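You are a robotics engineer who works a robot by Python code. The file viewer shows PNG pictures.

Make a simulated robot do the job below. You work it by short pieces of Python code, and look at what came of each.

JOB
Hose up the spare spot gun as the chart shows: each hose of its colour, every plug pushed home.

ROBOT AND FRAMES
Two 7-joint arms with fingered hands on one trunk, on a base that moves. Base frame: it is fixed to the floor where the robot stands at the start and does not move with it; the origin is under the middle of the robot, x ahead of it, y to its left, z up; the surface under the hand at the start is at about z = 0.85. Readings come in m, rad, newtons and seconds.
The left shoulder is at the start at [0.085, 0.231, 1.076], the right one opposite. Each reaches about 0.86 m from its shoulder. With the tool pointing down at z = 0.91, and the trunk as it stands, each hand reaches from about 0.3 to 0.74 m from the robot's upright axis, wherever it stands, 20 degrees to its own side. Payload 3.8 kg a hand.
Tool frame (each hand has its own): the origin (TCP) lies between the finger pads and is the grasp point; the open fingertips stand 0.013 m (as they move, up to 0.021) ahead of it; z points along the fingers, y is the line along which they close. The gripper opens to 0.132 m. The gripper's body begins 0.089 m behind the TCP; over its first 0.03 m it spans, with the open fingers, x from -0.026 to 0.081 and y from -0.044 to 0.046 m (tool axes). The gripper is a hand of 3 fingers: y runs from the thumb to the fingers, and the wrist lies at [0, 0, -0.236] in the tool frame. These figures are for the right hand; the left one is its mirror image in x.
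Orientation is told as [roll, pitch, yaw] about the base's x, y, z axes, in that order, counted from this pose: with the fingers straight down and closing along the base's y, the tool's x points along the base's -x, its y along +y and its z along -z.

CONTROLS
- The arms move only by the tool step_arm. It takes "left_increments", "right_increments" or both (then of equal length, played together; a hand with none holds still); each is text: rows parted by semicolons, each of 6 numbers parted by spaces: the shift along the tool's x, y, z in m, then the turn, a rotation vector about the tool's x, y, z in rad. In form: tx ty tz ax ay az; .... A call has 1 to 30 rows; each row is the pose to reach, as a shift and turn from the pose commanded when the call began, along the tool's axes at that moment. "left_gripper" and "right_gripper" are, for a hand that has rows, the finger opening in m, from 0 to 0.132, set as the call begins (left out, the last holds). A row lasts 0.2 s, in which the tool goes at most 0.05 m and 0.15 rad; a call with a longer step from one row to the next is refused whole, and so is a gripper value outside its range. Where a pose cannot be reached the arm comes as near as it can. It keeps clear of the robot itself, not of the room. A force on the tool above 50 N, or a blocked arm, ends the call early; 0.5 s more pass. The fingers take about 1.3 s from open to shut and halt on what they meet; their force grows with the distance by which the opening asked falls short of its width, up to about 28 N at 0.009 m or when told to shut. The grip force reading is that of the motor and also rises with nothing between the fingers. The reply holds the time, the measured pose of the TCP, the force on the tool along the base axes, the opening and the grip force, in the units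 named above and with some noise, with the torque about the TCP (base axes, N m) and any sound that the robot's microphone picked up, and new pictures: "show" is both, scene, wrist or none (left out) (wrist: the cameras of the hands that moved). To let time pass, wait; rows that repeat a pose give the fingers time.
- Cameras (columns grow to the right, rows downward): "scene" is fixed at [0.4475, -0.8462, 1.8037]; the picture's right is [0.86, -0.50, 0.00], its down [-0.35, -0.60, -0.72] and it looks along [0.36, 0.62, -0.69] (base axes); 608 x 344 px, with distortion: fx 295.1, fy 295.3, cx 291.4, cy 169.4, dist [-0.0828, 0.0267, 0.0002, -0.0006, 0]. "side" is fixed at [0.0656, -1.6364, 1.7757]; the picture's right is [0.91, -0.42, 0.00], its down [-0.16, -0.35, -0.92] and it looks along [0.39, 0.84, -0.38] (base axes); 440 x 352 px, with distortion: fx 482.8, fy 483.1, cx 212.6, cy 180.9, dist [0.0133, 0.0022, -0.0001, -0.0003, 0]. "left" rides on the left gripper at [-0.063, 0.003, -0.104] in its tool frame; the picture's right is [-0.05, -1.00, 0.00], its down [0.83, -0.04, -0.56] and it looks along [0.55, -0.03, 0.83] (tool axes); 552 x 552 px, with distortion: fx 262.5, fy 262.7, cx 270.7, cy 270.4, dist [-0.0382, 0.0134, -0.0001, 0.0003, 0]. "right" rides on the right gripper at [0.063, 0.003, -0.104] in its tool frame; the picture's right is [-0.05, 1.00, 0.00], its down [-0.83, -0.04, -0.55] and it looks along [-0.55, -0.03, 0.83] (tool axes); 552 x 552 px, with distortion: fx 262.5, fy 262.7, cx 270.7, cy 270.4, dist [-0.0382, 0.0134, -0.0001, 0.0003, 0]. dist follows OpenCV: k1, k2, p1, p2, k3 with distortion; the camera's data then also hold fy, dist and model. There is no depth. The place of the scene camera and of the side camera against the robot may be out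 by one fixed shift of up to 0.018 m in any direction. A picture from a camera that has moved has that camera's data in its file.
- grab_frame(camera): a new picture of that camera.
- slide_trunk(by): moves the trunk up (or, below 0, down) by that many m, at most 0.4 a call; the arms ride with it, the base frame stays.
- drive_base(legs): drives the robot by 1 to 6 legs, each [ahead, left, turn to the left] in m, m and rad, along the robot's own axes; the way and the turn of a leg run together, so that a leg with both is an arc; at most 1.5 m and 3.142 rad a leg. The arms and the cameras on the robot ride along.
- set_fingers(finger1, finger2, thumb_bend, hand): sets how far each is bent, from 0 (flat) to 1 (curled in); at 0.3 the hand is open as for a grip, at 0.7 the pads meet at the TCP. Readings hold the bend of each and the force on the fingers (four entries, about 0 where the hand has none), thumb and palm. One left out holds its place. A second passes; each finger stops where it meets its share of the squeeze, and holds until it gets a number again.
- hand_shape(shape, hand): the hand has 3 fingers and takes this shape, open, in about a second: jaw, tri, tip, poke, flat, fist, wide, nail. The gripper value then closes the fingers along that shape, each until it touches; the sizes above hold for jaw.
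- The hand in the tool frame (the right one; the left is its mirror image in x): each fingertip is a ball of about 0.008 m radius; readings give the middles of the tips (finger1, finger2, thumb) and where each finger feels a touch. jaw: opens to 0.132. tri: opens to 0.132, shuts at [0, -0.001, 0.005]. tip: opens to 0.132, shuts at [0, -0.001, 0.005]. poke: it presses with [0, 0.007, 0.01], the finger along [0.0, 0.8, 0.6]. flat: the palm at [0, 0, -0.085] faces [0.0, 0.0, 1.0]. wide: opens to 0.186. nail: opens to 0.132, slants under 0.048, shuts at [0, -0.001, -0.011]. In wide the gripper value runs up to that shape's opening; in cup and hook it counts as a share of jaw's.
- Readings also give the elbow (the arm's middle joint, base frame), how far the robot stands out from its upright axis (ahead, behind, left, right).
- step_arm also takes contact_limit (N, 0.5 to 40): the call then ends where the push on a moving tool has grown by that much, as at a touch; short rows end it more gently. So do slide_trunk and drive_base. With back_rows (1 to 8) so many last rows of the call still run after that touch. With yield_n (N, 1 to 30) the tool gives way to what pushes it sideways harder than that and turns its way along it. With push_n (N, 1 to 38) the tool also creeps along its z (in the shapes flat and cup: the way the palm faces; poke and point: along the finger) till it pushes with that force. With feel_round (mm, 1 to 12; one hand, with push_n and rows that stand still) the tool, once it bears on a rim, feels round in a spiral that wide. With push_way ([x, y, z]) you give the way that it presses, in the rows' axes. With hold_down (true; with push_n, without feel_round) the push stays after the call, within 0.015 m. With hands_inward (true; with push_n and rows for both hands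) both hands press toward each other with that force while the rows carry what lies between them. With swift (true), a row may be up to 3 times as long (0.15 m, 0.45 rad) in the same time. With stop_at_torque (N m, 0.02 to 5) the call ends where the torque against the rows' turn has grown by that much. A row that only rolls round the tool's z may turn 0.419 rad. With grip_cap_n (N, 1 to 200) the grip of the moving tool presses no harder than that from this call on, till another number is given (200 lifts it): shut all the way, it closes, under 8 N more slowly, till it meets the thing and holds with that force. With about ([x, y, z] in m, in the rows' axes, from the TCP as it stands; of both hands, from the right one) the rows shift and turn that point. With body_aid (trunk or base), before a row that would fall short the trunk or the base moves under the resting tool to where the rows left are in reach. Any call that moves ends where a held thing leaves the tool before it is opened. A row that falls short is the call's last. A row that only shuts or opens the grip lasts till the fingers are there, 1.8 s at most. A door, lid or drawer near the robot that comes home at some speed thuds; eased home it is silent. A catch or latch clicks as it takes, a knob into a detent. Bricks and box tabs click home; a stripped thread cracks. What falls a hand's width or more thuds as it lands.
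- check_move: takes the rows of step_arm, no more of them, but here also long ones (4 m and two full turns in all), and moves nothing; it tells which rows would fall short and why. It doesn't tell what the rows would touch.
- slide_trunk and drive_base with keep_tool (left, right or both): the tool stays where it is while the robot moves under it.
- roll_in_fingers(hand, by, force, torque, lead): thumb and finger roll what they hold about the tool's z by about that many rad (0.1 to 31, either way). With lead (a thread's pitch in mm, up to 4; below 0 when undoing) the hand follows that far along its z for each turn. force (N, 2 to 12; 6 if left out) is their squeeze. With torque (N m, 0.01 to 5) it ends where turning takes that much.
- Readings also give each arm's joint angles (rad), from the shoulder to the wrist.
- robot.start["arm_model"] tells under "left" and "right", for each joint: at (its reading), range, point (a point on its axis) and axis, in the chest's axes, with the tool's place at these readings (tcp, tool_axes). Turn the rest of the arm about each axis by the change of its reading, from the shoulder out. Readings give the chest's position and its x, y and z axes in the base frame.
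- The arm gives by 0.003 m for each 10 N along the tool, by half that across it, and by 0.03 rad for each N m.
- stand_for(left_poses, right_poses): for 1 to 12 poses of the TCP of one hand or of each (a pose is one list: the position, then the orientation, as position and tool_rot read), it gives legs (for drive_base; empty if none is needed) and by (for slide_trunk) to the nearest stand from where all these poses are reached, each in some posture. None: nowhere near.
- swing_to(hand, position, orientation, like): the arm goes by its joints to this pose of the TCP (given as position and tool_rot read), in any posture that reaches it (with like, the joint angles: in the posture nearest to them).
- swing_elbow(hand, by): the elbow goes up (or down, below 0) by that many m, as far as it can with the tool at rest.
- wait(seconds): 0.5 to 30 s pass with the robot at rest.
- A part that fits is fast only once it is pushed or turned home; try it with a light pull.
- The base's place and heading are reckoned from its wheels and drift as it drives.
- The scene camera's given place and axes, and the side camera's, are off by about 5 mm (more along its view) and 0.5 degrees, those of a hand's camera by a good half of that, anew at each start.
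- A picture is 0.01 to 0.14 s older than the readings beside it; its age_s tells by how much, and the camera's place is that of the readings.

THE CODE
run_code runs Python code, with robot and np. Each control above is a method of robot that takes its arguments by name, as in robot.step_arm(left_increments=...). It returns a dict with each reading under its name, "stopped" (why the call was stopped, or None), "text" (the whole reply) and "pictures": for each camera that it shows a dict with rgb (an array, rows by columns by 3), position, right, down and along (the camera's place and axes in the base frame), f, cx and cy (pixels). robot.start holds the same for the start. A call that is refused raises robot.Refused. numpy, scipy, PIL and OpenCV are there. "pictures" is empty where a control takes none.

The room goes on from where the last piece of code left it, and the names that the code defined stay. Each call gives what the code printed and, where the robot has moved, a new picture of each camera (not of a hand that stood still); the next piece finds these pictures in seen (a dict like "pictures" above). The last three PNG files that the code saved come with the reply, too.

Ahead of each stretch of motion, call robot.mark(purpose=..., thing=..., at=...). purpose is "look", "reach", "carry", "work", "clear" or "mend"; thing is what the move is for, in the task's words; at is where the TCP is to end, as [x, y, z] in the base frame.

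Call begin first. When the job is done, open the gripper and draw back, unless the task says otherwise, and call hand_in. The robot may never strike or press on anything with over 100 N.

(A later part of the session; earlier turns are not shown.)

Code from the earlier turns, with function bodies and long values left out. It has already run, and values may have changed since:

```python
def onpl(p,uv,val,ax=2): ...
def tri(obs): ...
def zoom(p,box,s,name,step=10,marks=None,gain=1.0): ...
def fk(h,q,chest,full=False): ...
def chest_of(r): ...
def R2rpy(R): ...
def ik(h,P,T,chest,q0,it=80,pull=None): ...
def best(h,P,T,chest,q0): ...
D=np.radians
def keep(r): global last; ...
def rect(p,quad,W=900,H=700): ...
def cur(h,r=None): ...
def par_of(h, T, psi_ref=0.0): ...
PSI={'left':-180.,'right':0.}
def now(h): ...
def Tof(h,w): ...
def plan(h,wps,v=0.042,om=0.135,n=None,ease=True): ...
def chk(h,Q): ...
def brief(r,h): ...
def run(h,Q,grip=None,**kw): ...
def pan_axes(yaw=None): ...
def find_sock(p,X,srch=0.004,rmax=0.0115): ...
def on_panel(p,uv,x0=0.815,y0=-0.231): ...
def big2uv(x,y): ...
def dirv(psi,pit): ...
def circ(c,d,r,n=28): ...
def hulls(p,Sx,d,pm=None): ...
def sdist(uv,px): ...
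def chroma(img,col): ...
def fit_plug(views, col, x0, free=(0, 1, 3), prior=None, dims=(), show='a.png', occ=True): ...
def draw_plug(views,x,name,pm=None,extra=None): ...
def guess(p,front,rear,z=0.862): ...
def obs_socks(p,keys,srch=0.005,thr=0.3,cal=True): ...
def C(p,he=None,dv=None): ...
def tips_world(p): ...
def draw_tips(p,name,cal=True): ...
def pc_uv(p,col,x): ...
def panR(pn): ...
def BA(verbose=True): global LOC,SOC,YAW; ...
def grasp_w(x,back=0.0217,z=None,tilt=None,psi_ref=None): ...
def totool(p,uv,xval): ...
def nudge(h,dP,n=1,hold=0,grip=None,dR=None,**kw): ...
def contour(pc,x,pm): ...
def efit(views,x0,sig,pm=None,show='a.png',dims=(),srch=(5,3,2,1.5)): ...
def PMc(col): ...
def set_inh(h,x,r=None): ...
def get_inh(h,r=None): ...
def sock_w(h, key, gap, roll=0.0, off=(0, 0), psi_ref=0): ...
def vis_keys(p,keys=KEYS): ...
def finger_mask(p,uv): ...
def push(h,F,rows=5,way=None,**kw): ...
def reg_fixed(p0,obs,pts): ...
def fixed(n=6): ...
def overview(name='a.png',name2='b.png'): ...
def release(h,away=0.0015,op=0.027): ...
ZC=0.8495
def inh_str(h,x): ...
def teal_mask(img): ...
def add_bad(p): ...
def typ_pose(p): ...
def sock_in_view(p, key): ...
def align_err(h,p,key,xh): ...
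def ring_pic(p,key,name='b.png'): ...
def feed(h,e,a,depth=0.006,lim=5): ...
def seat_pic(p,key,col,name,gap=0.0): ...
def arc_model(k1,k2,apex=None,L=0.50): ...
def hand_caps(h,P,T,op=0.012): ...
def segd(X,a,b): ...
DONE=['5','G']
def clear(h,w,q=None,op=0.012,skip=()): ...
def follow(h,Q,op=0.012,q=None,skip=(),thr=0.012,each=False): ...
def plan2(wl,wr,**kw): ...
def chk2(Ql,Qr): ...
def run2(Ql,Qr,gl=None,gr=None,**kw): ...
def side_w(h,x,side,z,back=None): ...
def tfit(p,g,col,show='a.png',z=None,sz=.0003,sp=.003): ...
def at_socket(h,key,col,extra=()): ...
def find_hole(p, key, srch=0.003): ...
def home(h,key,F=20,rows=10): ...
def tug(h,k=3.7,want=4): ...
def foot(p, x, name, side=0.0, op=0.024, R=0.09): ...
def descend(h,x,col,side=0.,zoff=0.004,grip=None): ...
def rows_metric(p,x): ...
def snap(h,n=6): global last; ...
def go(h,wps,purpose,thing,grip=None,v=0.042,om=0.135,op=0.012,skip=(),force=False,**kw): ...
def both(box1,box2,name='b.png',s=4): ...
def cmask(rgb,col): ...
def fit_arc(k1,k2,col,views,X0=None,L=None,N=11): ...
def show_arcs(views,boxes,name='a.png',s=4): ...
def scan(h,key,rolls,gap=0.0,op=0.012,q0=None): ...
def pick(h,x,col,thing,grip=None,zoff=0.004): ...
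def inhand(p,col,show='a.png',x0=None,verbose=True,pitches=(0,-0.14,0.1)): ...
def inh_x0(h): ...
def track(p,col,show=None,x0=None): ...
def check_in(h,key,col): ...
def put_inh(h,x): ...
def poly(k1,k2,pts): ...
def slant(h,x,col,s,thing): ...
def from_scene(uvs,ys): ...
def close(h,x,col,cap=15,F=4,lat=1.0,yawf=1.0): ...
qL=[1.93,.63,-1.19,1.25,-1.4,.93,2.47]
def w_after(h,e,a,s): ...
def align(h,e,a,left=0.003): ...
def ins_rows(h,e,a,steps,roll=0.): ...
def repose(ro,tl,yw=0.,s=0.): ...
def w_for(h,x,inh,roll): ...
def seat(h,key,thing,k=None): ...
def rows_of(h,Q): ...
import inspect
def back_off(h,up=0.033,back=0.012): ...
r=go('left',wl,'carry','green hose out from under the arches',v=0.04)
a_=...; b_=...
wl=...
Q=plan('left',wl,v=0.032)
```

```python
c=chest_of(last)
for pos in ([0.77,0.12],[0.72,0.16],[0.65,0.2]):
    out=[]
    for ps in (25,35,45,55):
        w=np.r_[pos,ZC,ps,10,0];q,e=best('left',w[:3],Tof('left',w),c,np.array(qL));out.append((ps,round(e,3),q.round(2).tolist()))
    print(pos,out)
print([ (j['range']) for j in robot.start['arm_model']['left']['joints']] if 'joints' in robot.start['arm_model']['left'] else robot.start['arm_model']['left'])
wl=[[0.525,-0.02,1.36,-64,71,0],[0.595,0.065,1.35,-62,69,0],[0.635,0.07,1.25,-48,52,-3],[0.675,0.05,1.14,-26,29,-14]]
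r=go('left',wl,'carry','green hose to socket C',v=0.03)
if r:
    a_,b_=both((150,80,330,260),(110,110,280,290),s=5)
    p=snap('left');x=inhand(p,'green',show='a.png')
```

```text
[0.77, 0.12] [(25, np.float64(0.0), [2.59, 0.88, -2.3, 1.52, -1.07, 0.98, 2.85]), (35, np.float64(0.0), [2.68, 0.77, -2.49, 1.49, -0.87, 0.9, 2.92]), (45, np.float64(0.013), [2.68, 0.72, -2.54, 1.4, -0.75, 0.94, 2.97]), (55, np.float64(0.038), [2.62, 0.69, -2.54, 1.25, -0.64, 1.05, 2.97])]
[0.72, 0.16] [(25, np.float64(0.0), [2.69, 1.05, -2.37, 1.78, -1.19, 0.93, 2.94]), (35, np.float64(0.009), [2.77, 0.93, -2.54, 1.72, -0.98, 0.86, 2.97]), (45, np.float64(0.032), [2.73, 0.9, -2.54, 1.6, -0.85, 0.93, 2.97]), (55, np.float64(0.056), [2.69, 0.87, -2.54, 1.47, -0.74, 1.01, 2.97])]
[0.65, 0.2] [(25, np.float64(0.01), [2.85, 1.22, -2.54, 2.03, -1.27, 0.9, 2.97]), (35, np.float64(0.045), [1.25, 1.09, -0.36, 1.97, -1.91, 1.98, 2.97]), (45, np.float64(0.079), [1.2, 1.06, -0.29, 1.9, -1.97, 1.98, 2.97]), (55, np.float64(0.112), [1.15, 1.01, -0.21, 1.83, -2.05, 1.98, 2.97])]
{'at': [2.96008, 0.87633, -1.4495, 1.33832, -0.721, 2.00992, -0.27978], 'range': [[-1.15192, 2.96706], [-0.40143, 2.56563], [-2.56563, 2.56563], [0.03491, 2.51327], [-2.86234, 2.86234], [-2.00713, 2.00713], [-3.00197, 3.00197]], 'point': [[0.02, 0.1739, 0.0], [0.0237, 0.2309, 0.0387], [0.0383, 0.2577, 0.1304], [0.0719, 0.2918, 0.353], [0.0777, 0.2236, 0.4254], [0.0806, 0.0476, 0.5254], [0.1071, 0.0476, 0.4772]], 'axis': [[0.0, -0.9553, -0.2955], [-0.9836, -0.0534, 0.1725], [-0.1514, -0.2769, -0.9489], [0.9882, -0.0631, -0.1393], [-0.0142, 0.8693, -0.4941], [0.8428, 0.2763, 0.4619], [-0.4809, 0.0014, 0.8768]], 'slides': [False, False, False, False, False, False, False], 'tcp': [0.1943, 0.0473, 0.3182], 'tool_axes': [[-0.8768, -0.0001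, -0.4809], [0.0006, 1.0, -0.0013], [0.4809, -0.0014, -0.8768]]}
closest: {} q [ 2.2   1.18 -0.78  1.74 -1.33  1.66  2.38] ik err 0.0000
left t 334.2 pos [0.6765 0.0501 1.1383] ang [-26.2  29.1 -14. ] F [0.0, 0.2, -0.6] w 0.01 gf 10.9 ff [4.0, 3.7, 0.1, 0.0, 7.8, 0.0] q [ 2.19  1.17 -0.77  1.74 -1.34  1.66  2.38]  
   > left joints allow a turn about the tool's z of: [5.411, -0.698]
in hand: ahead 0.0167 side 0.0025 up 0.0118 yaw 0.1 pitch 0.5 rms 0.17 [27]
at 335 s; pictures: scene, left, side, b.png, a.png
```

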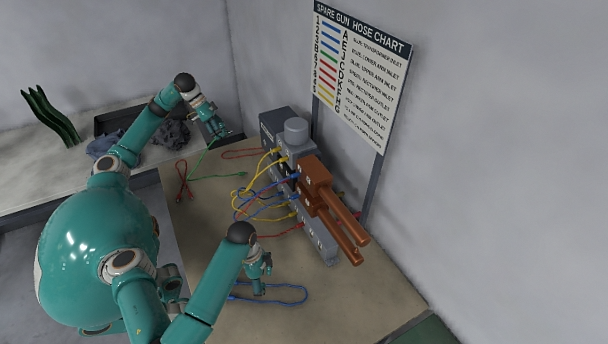

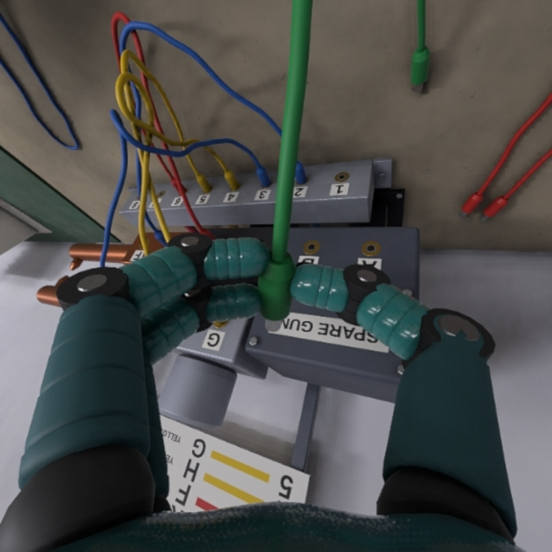

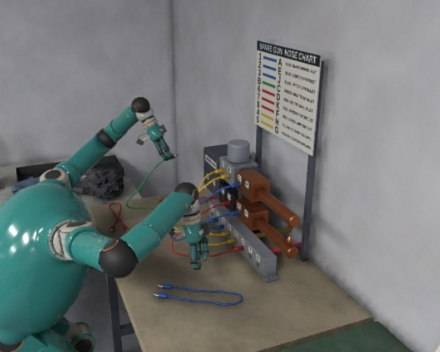

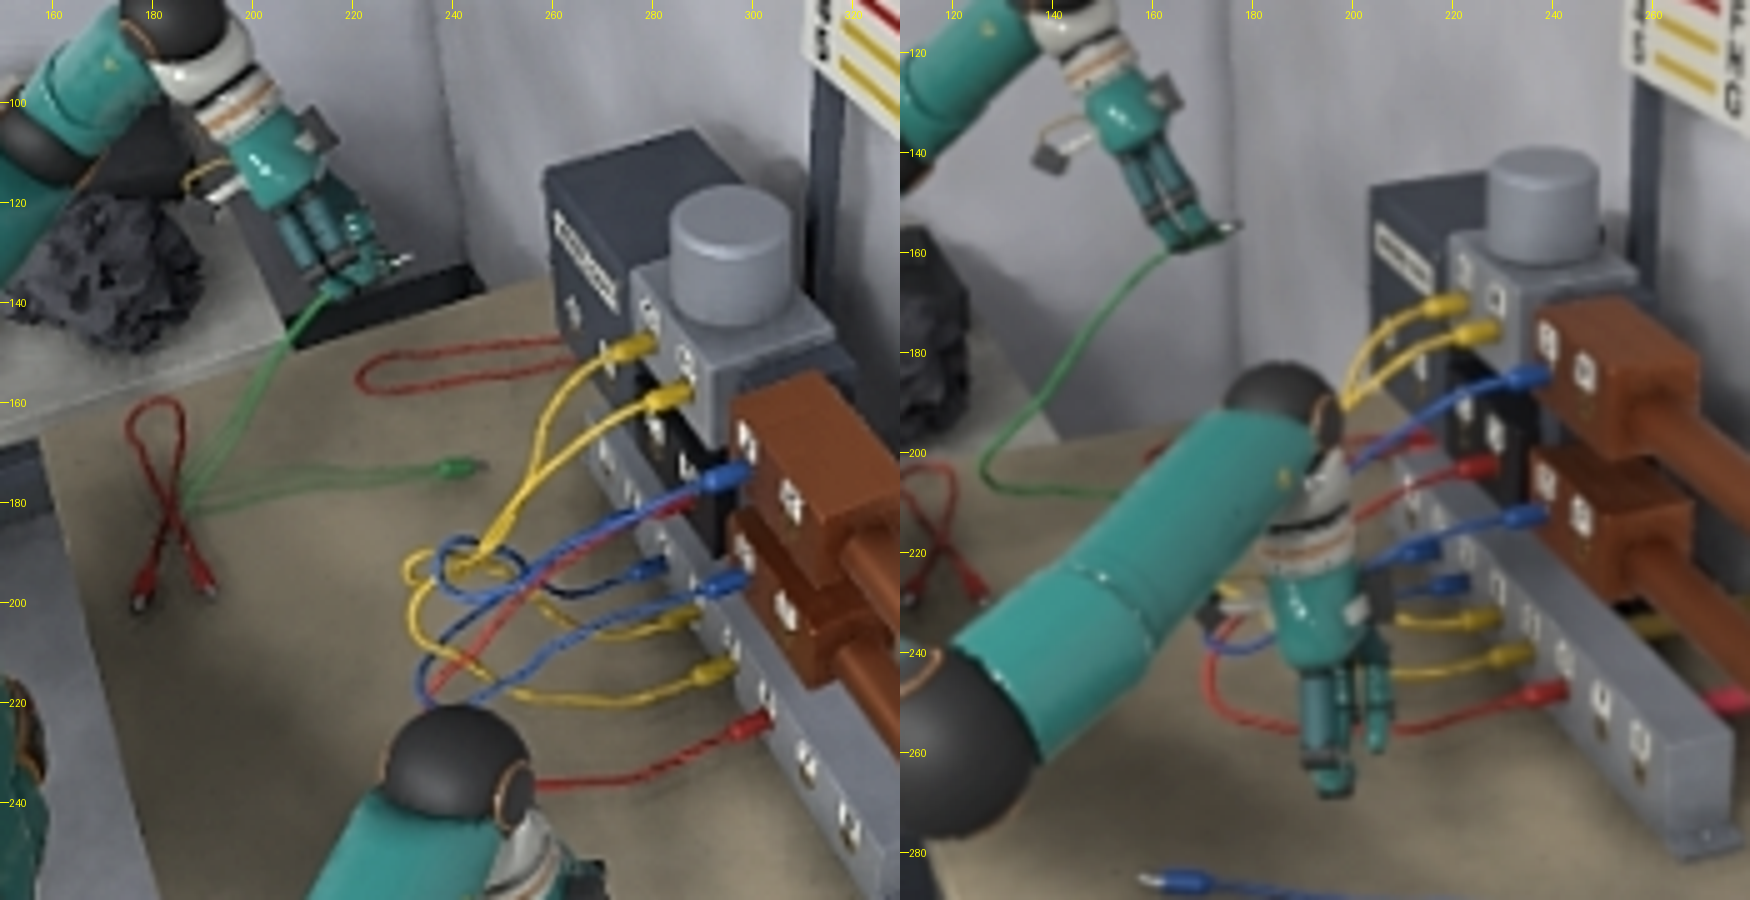

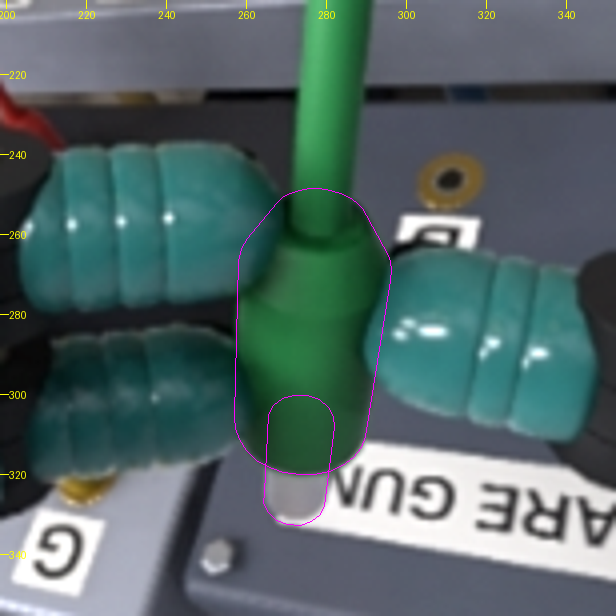

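```python
put_inh('left',[0.018,0.0021,0.0113,-0.4,0.6])
wC=sock_w('left','C',0.028,-41);print(wC.round(3))
wl=[[0.72,0.0,1.06,-12,18,-30],[0.762,-0.068,1.014,-5,11,-40],wC]
r=go('left',wl,'carry','green hose to socket C',v=0.026)
if r:
    keep(robot.wait(seconds=0.5)) if False else None
    a_,b_=both((150,80,330,260),(110,110,280,290),s=5,name='c.png')
    p,e,a=at_socket('left','C','green')
```

```text
[  0.785  -0.1     1.005  -2.826   9.052 -41.   ]
closest: {'5G': (-0.007, 'prox', 9)} q [ 1.99  0.75 -0.89  1.26 -1.37  1.3   2.53] ik err 0.0000
left t 337.8 pos [ 0.7855 -0.1001  1.0049] ang [ -2.8   9.1 -40.8] F [-0.1, 0.2, 0.6] w 0.0089 gf 10.7 ff [4.8, 3.8, 0.1, 0.0, 8.7, 0.1] q [ 2.    0.75 -0.89  1.26 -1.38  1.3   2.52]  
   > left joints allow a turn about the tool's z of: [5.411, -0.524]
in hand: ahead 0.0204 side 0.0028 up 0.0094 yaw 0.4 pitch 2.8 rms 0.22 [30]
1 [5.4 0.5] 0.05  | 7 [1.4 0.1] 0.15 x | 8 [1.5 0.4] 0.1  | F [2.1 0.4] 0.26 x | 
hole [273.7 341.1] 0.15 vs [272.1 341.4]
err [0.0101 0.0025 0.0011] [-1.9892 -1.1695]
at 338 s; pictures: scene, left, side, c.png, a.png, b.png
```

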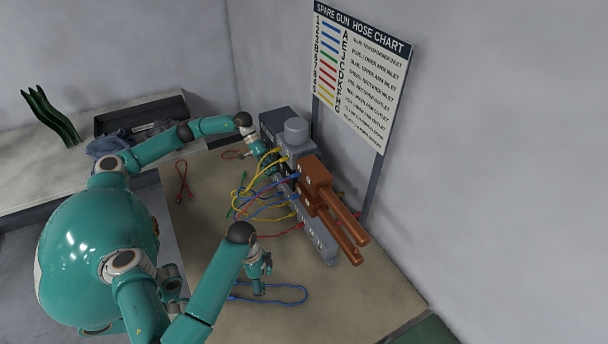

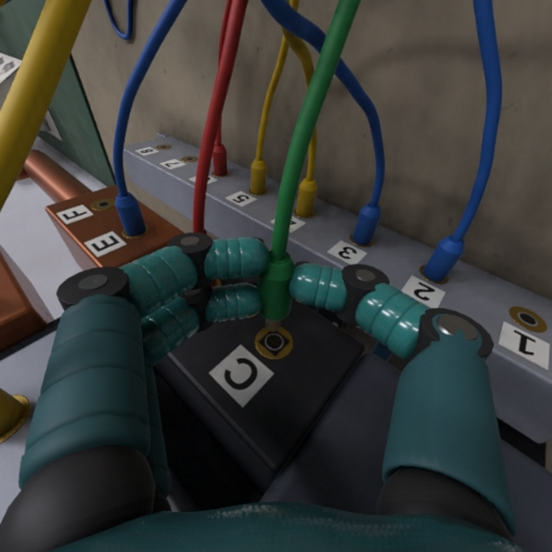

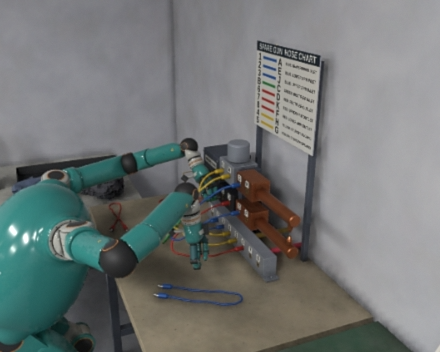

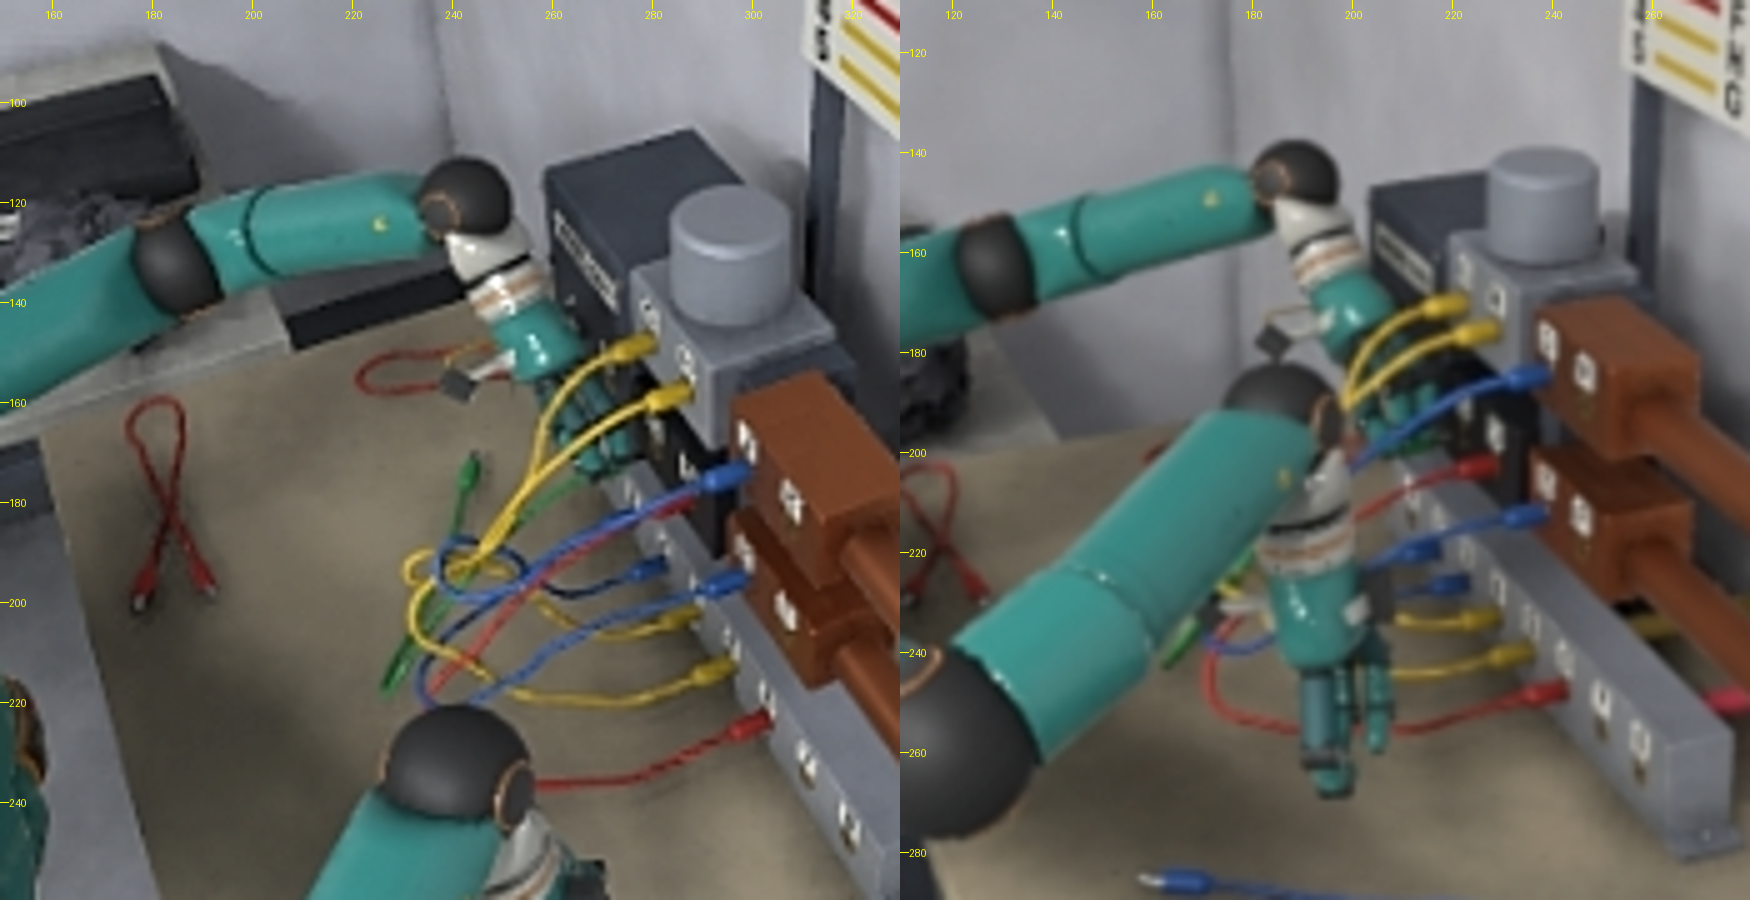

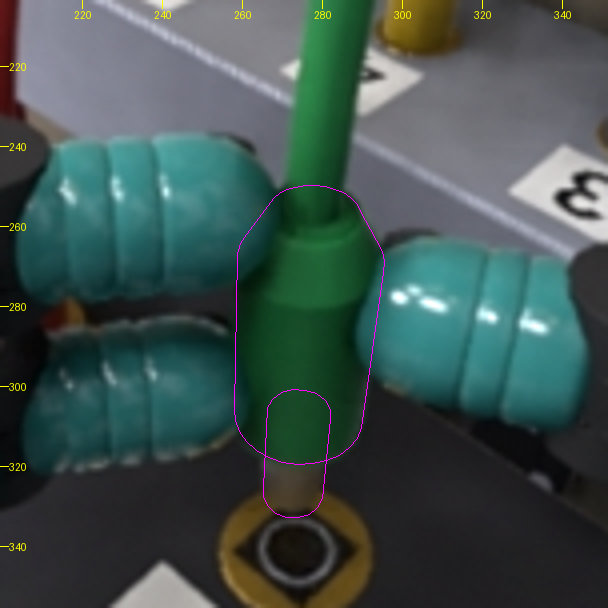

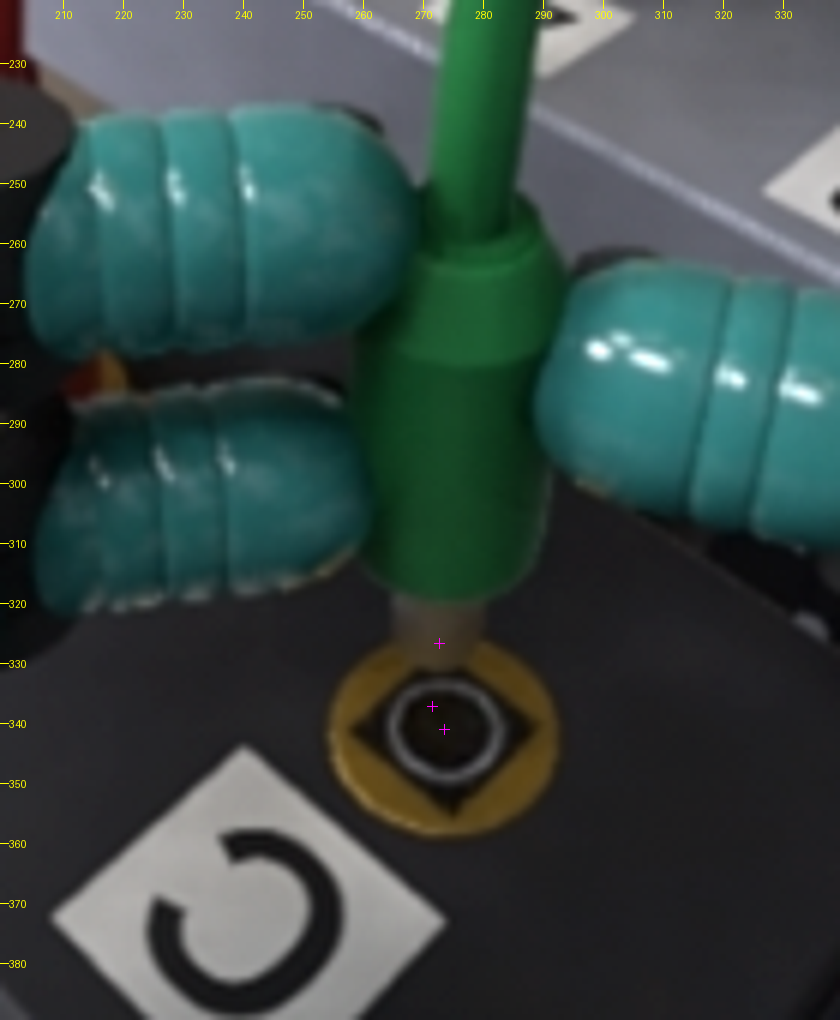

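```python
p['soc'].pop('1',None)
put_inh('left',[0.0189,0.0028,0.0106,0.4,2.3]);e,a=align_err('left',p,'C',get_inh('left'));print(e,a)
robot.mark(purpose='work',thing='green hose plug into socket C',at=[float(v) for v in sock_w('left','C',0,-41)[:3]])
r=feed('left',e,a,depth=0.0085)
p,e,a=check_in('left','C','green')
```

```text
[0.0117 0.0017 0.0003] [-1.7285 -0.7961]
left t 340.0 pos [ 0.8021 -0.0984  1.0045] ang [ -3.8   7.7 -41.1] F [-4.8, 0.5, -0.2] w 0.0085 gf 14.7 ff [6.7, 5.1, 0.0, 0.2, 12.4, 0.0] q [ 2.02  0.69 -0.88  1.09 -1.34  1.35  2.4 ]  
   > left joints allow a turn about the tool's z of: [5.411, -0.524]
in hand: ahead 0.0193 side 0.0024 up 0.0105 yaw -0.2 pitch 4.7 rms 0.35 [31]
ring [274.2 320.8] 0.19 err [-0.0066  0.0005 -0.0006] [-0.9426 -1.92  ]
at 340 s; pictures: scene, left, side, a.png, b.png
```

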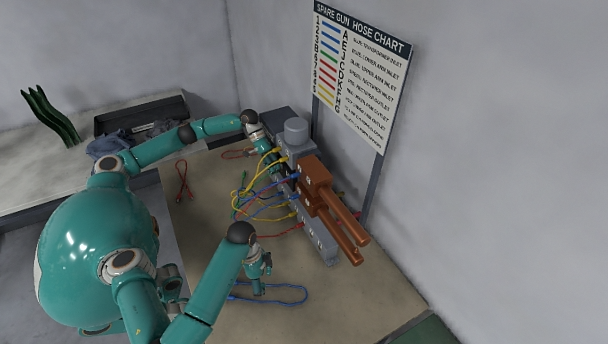

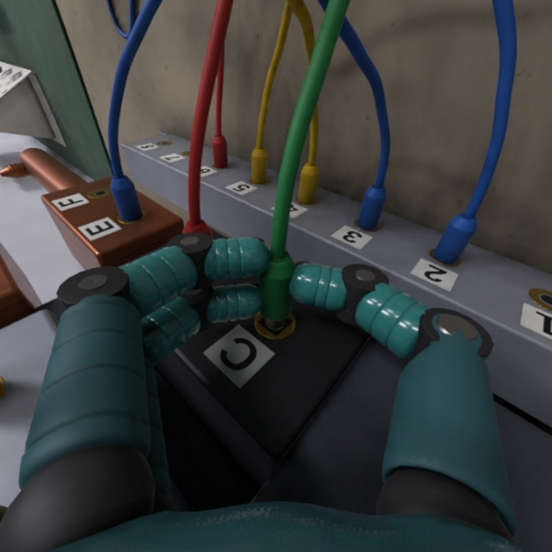

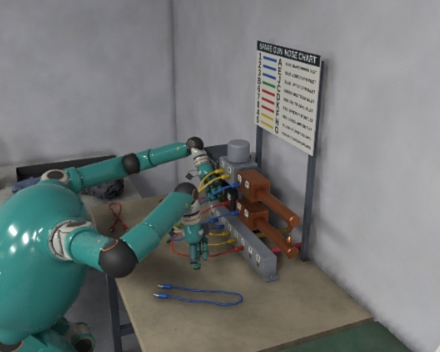

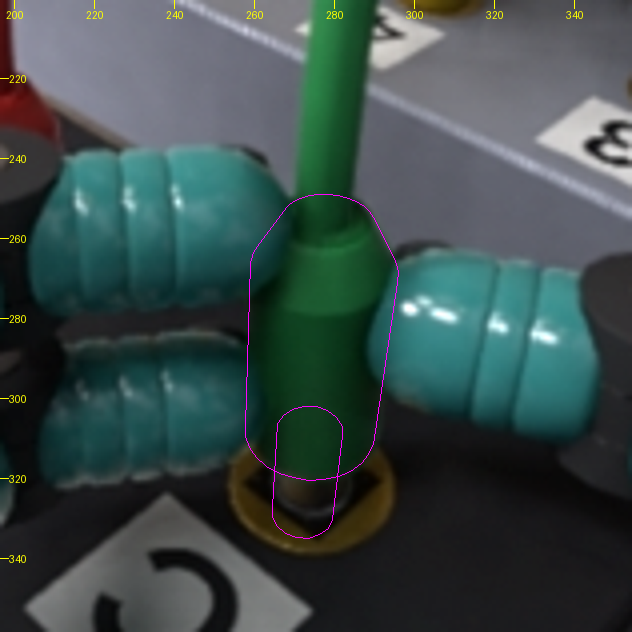

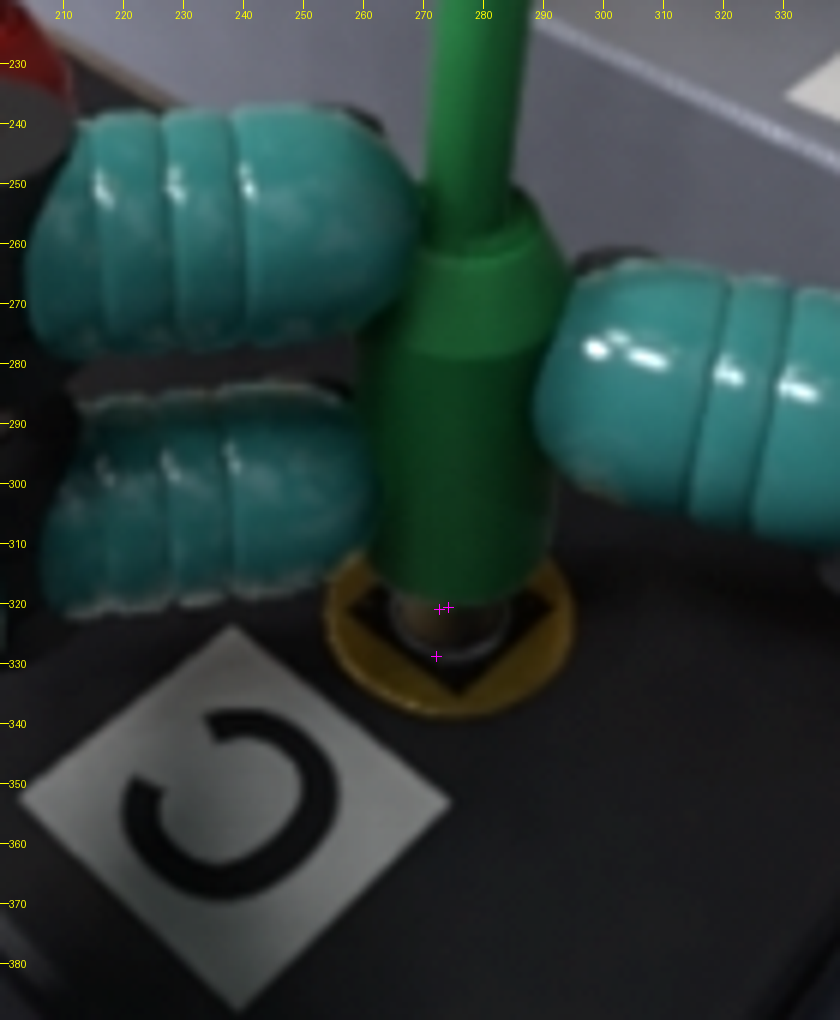

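```python
w=now('left');w[:3]+=pan_axes()[0]*0.011;print(clear('left',w,np.array(last['left_joint angles'])))
ok=seat('left','C','green');print(ok,DONE)
```

```text
{'5G': (np.float64(0.011702107738595011), 'prox'), '6D': (np.float64(0.03370662000736411), 'mid'), '4H': (np.float64(0.04345730529032682), 'prox'), '3J': (np.float64(0.10156836624763642), 'tip'), '2E': (np.float64(0.0975345223329828), 'mid'), 'p5': (np.float64(0.1626276636360105), 'tip'), 'pG': (np.float64(0.012844060331196557), 'prox'), 'p6': (np.float64(0.20663954679915245), 'tip'), 'pD': (np.float64(0.02906908023612293), 'mid'), 'p4': (np.float64(0.1257252911523708), 'tip'), 'pH': (np.float64(0.041862073013900124), 'prox'), 'pJ': (np.float64(0.11977000854430891), 'prox'), 'p3': (np.float64(0.09856000525405956), 'mid'), 'pE': (np.float64(0.11130548386713884), 'mid'), 'p2': (np.float64(0.09196533641959145), 'mid'), 'panel': (np.float64(-0.0011630358101713412), 'mid')}
left t 342.2 pos [ 0.8139 -0.0997  1.0049] ang [ -4.1   7.5 -41.1] F [-18.2, 3.1, -3.2] w 0.0083 gf 15.3 ff [9.5, 6.2, 0.0, 0.0, 16.8, 0.0] q [ 2.04  0.65 -0.88  0.99 -1.33  1.37  2.34]  
   > left joints allow a turn about the tool's z of: [5.236, -0.698]
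   > heard: snap
[-11.33, 2.27, -0.77] [-0.03, -0.1, 0.1] [[-0.0092, 0.0044, -0.0094], [0.0109, 0.0066, -0.008], [0.0002, -0.0091, -0.0097]]
left t 343.1 pos [ 0.8116 -0.099   1.0058] ang [ -3.9   8.  -41.2] F [4.5, -1.8, -0.2] w 0.0073 gf 15.0 ff [6.0, 7.5, 0.0, 0.0, 12.4, 0.1] q [ 2.03  0.68 -0.88  1.04 -1.34  1.35  2.37]  
   > left joints allow a turn about the tool's z of: [5.236, -0.698]
pull 4.6 N
left t 344.7 pos [ 0.8114 -0.099   1.0057] ang [ -3.9   8.  -41.2] F [-0.1, -0.8, 0.0] w 0.0247 gf 0.1 ff [0.0, 0.1, 0.0, 0.1, 0.0, 0.0] q [ 2.03  0.67 -0.88  1.03 -1.33  1.35  2.37]  
   > left joints allow a turn about the tool's z of: [5.236, -0.698]
True ['5', 'G', '6', 'D', '4', 'H', 'J', '3', 'E', '2', 'C']
at 345 s; pictures: scene, left, side, b.png
```

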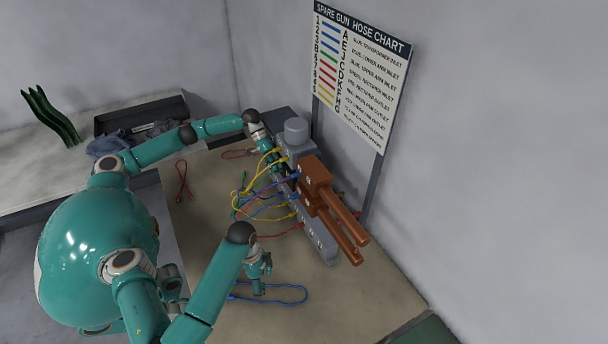

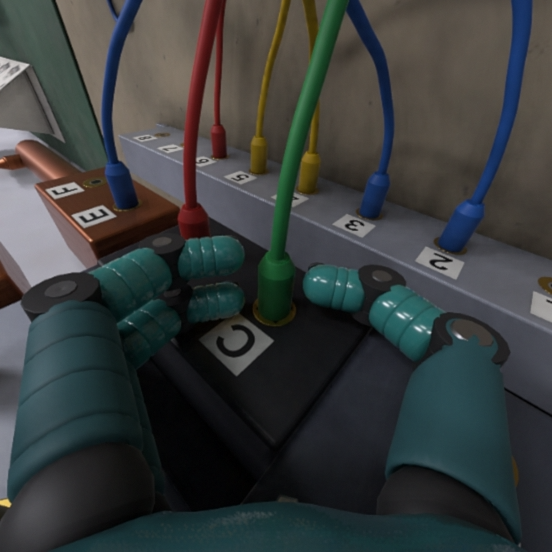

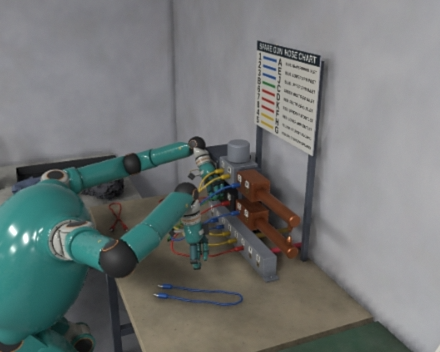

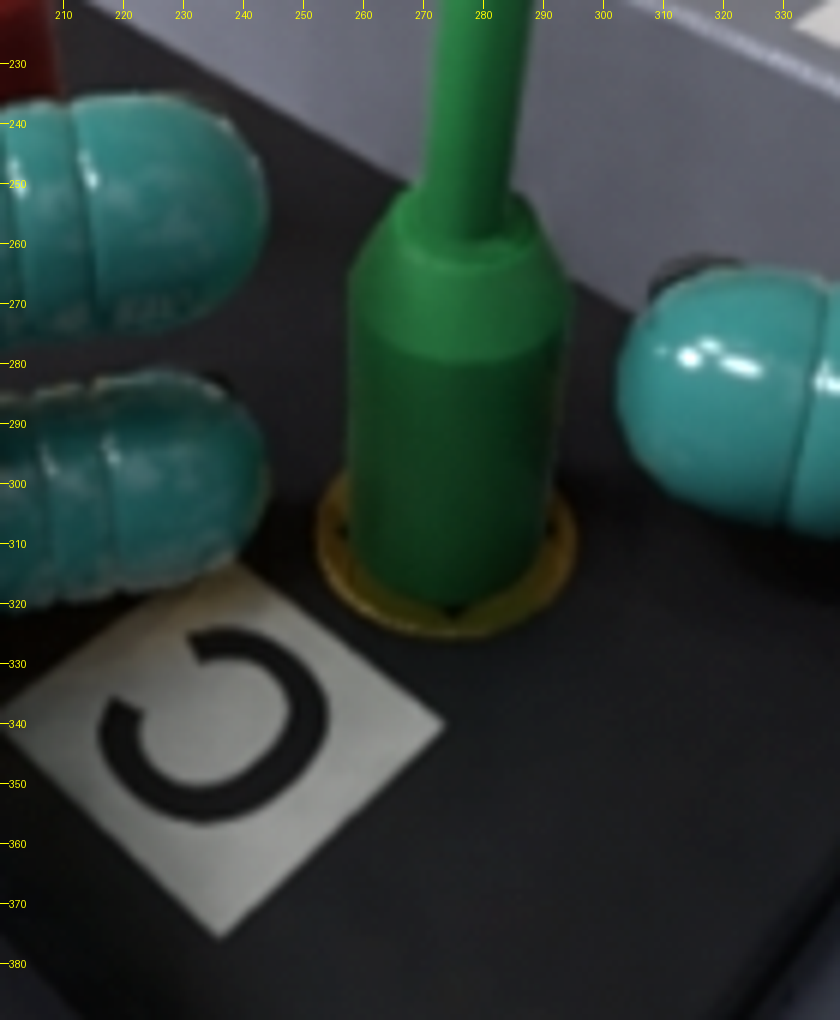

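```python
a_,b_=fixed(10)
zoom(a_,(215,155,275,225),14,'a.png',step=5,gain=1.3)
g=guess(a_,(243.8,172.6),(242.4,178.2),0.862);print(g[:3].round(4),np.degrees(g[3]))
print(onpl(a_,(244.6,170),0.856),onpl(a_,(242.4,178.2),0.862),onpl(a_,(240.5,186),0.87))
c=chest_of(last)
for ps in (30,35,40,45,50,55,60):
    w=np.r_[g[:2]-0.018*dirv(D(ps),0)[:2],ZC,ps,10,0]
    q,e=best('left',w[:3],Tof('left',w),c,np.array(qL));el=fk('left',q,c,True)[2][3]
    q2,e2=ik('left',w[:3],Tof('left',w),c,np.array([2.2,1.0,-1.3,1.6,1.8,-1.4,0.2]),it=200)
    print(ps,'%.3f'%e,q.round(2),el.round(2),'| flipped %.3f'%e2,q2.round(2))
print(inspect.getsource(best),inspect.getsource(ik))
```

```text
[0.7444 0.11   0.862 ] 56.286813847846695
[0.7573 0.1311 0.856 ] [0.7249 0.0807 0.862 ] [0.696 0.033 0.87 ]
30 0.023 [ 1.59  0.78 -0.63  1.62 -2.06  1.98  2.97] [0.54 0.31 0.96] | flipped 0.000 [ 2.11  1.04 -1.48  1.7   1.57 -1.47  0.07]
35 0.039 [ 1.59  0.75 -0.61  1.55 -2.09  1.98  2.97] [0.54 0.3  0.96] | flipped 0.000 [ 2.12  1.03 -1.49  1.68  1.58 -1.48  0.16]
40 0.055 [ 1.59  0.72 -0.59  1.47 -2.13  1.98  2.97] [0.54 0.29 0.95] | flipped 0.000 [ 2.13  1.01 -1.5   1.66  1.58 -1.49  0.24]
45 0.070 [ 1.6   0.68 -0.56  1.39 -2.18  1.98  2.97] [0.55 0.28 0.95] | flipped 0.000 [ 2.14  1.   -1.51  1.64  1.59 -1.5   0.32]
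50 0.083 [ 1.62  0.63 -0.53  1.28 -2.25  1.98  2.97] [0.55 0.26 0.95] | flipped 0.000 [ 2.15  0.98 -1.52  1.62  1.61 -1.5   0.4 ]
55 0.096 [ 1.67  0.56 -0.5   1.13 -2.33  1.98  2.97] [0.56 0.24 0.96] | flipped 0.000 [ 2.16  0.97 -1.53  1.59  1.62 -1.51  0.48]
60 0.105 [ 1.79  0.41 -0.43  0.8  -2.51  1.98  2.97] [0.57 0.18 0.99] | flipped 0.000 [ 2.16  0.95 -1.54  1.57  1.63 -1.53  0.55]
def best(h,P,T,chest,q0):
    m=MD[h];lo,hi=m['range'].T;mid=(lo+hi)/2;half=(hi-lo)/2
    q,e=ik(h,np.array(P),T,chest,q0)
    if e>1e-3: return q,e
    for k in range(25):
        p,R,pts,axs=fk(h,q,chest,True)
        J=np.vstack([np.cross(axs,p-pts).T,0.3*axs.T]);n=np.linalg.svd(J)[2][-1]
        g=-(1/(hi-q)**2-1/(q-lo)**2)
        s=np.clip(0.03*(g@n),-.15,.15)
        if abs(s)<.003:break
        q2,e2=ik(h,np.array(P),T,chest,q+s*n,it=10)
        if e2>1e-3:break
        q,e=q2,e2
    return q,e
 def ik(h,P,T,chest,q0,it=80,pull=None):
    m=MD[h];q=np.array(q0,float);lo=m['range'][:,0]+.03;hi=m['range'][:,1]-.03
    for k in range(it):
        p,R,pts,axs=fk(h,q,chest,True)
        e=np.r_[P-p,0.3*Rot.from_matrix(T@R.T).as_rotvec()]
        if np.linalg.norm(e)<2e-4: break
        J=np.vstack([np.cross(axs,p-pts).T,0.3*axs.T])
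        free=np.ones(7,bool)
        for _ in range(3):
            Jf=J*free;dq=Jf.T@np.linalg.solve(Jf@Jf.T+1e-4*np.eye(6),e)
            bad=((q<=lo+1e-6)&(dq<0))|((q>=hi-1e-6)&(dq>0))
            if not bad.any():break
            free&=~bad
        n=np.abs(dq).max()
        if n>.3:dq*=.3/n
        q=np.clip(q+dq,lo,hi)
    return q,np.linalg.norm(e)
at 345 s; pictures: a.png
```

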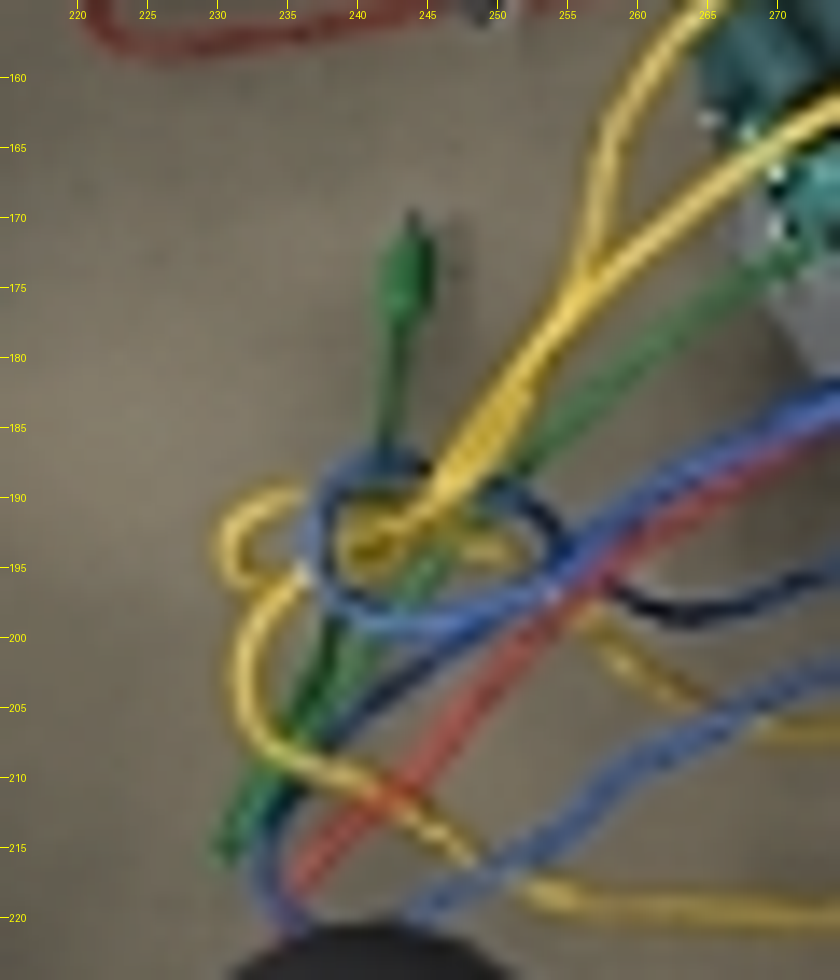

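```python
c=chest_of(last);qn=np.array(last['left_joint angles'])
def flipq(q):
    q=q.copy();q[4]+=np.pi*(1 if q[4]<0 else -1);q[5]*=-1;q[6]-=np.pi*np.sign(q[6]);return q
def try_flip(wl,wb):
    Q=plan('left',wl);q=qn.copy()
    for w in Q: q,e=ik('left',w[:3],Tof('left',w),c,q,it=20)
    wb=np.array(wb,float);q2,e2=ik('left',wb[:3],Tof('left',wb),c,flipq(q),it=200)
    Ps=np.array([fk('left',q+(q2-q)*t,c,True)[0] for t in np.linspace(0,1,21)])
    dev=segd(Ps,Q[-1][:3],wb[:3]).max()
    print('qa',q.round(2),'qb',q2.round(2),'e %.3f %.3f'%(e,e2),'dev %.3f'%dev,'min',Ps.min(0).round(2),'max',Ps.max(0).round(2),'elbow',fk('left',q,c,True)[2][3].round(2))
    return q,q2
b0=back_off('left',0.022,0.016);b0[5]=-45
for Pa,Pb in [([0.62,0.10,1.08,-20,35,-40],[0.62,0.12,1.05,10,25,-35]),
              ([0.60,0.08,1.10,-25,45,-40],[0.62,0.10,1.06,0,35,-40]),
              ([0.62,0.08,1.10,-10,35,-55],[0.62,0.10,1.06,20,15,-50]),
              ([0.60,0.12,1.08,-10,25,-45],[0.62,0.12,1.04,30,10,-40]),
              ([0.58,0.12,1.10,-10,30,-45],[0.60,0.12,1.06,30,15,-40])]:
    try_flip([b0,[0.735,0.0,1.055,-6,14,-45],Pa],Pb)
```

```text
qa [ 1.51  1.67 -0.38  2.14 -1.05  1.06  2.46] qb [ 1.69  1.67 -0.51  2.29  1.78 -1.23 -0.05] e 0.000 0.000 dev 0.235 min [0.57 0.02 1.05] max [0.7  0.12 1.31] elbow [0.37 0.48 1.11]
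qa [ 1.48  1.76 -0.32  2.28 -1.1   0.89  2.56] qb [ 1.59  1.72 -0.45  2.37  1.71 -1.02 -0.07] e 0.000 0.000 dev 0.192 min [0.54 0.01 1.06] max [0.67 0.1  1.29] elbow [0.35 0.49 1.12]
qa [ 1.39  1.76 -0.31  2.24 -1.07  0.77  2.74] qb [ 1.51  1.76 -0.42  2.3   1.88 -0.93  0.04] e 0.000 0.000 dev 0.173 min [0.58 0.03 1.06] max [0.69 0.1  1.27] elbow [0.35 0.49 1.12]
qa [ 1.39  1.8  -0.31  2.13 -0.85  1.04  2.45] qb [ 1.63  1.66 -0.48  2.27  1.82 -1.22  0.19] e 0.000 0.000 dev 0.229 min [0.58 0.04 1.04] max [0.71 0.12 1.3 ] elbow [0.33 0.49 1.13]
qa [ 1.37  2.02 -0.3   2.22 -0.71  0.88  2.4 ] qb [ 0.74  2.27  0.26  2.29  2.14 -0.77  0.06] e 0.000 0.000 dev 0.172 min [0.56 0.05 1.06] max [0.67 0.12 1.26] elbow [0.28 0.48 1.17]
at 345 s; pictures: none, as the robot has not moved
```

```python
Pa=[0.62,0.10,1.08,-10,33,-55];Pb=np.array([0.63,0.11,1.04,22,15,-48])
wl=[b0,[0.735,0.0,1.05,-6,14,-47],Pa]
qa,qb=try_flip(wl,Pb)
r=go('left',wl,'clear','green hose plug in C',op=0.024,skip=('C',))
if r:
    qa=np.array(r['left_joint angles']);qb,e2=ik('left',Pb[:3],Tof('left',Pb),chest_of(r),flipq(qa),it=200)
    Ps=np.array([fk('left',qa+(qb-qa)*t,chest_of(r),True)[0] for t in np.linspace(0,1,21)])
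    print(qb.round(2),e2,'dev',segd(Ps,np.array(r['left_position']),Pb[:3]).max(),Ps.min(0).round(2),Ps.max(0).round(2))
```

```text
qa [ 1.13  1.87 -0.18  2.21 -0.84  0.69  2.48] qb [ 1.4   1.72 -0.35  2.3   1.8  -0.98  0.07] e 0.000 0.000 dev 0.169 min [0.61 0.06 1.04] max [0.71 0.12 1.24] elbow [0.32 0.49 1.13]
closest: {'5G': (-0.003, 'prox', 0), 'pG': (0.005, 'prox', 0)} q [ 1.13  1.87 -0.18  2.21 -0.84  0.69  2.48] ik err 0.0001
left t 346.8 pos [0.6171 0.102  1.0817] ang [ -9.4  32.5 -54.7] F [1.3, 0.3, -0.6] w 0.0247 gf 0.2 ff [0.0, 0.0, 0.0, 0.0, 0.0, 0.1] q [ 1.12  1.92 -0.19  2.21 -0.78  0.67  2.43]  
   > left joints allow a turn about the tool's z of: [5.76, -1.745]
[ 1.37  1.7  -0.32  2.3   1.79 -0.99  0.07] 0.00016780784095124504 dev 0.16676535420787908 [0.61 0.06 1.04] [0.71 0.12 1.24]
at 347 s; pictures: scene, left, side
```

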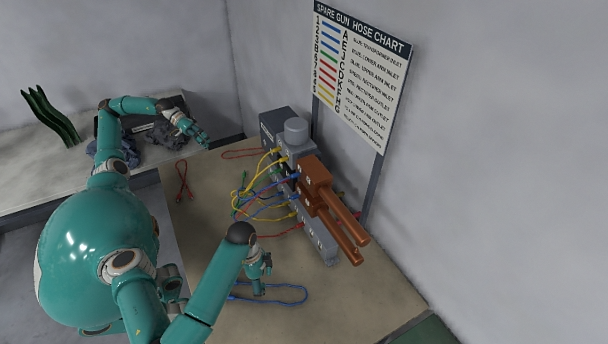

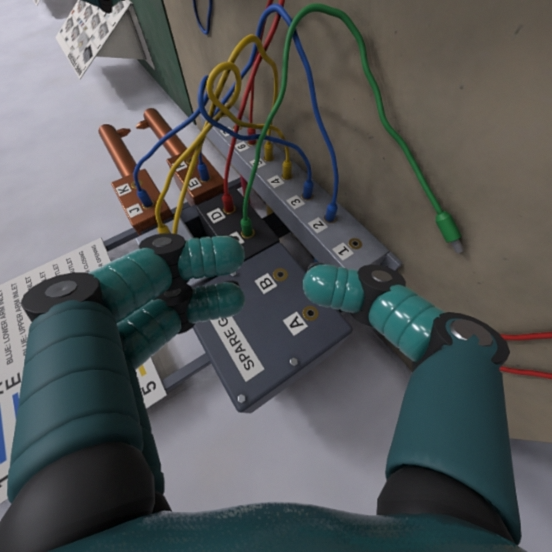

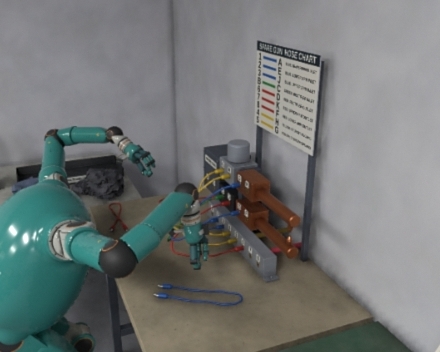

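```python
p=snap('left');g=guess(C(p),(452,240),(441,211),0.862);print(g[:3].round(4),np.degrees(g[3]))
xg=tfit(p,g,'green',show='a.png',sz=0.001,sp=0.08);print(xg[:3].round(4),np.degrees(xg[3:]).round(1),efit.rms,efit.n)
robot.mark(purpose='reach',thing='green hose free plug',at=[float(xg[0]),float(xg[1]),ZC])
try:
    r=keep(robot.swing_to(hand='left',position=[float(v) for v in Pb[:3]],orientation=[float(v) for v in R2rpy(Tof('left',Pb))],like=[float(v) for v in qb]));PSI['left']=22;brief(r,'left')
    if r['left_joint angles'][5]<0 and not r['stopped']:
        hv=side_w('left',xg,0,0.905)
        r=go('left',[[0.68,0.10,0.975,42,12,-20],hv],'reach','green hose free plug')
        p=snap('left');x=tfit(p,xg,'green',show='b.png',sz=0.001,sp=0.1);print(x[:3].round(4),np.degrees(x[3:]).round(1),efit.rms,efit.n)
except robot.Refused as ex: print('refused',ex)
```

```text
[0.7474 0.1155 0.862 ] 51.280320657376784
[0.7469 0.1155 0.8599] [59.   1.7] 0.12447633367703777 [65]
left t 350.8 pos [0.6295 0.1102 1.0391] ang [ 21.7  15.1 -48.2] F [-0.1, -1.0, -0.3] w 0.0247 gf 0.0 ff [0.0, 0.0, 0.0, 0.0, 0.0, 0.0] q [ 1.39  1.72 -0.33  2.3   1.81 -0.98  0.07]  
closest: {} q [ 1.95  0.9  -1.03  1.53  1.43 -1.9   0.48] ik err 0.0000
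left t 353.1 pos [0.7374 0.1024 0.9064] ang [59.2  9.9  0.3] F [-0.6, 0.3, 0.3] w 0.0247 gf 0.0 ff [0.0, 0.0, 0.0, 0.0, 0.0, 0.0] q [ 2.05  0.94 -1.19  1.53  1.52 -1.8   0.49]  
   > left joints allow a turn about the tool's z of: [3.491, -2.443]
[0.7463 0.1124 0.86  ] [58.   4.4] 0.21531342411974788 [65]
at 353 s; pictures: scene, left, side, a.png, b.png
```

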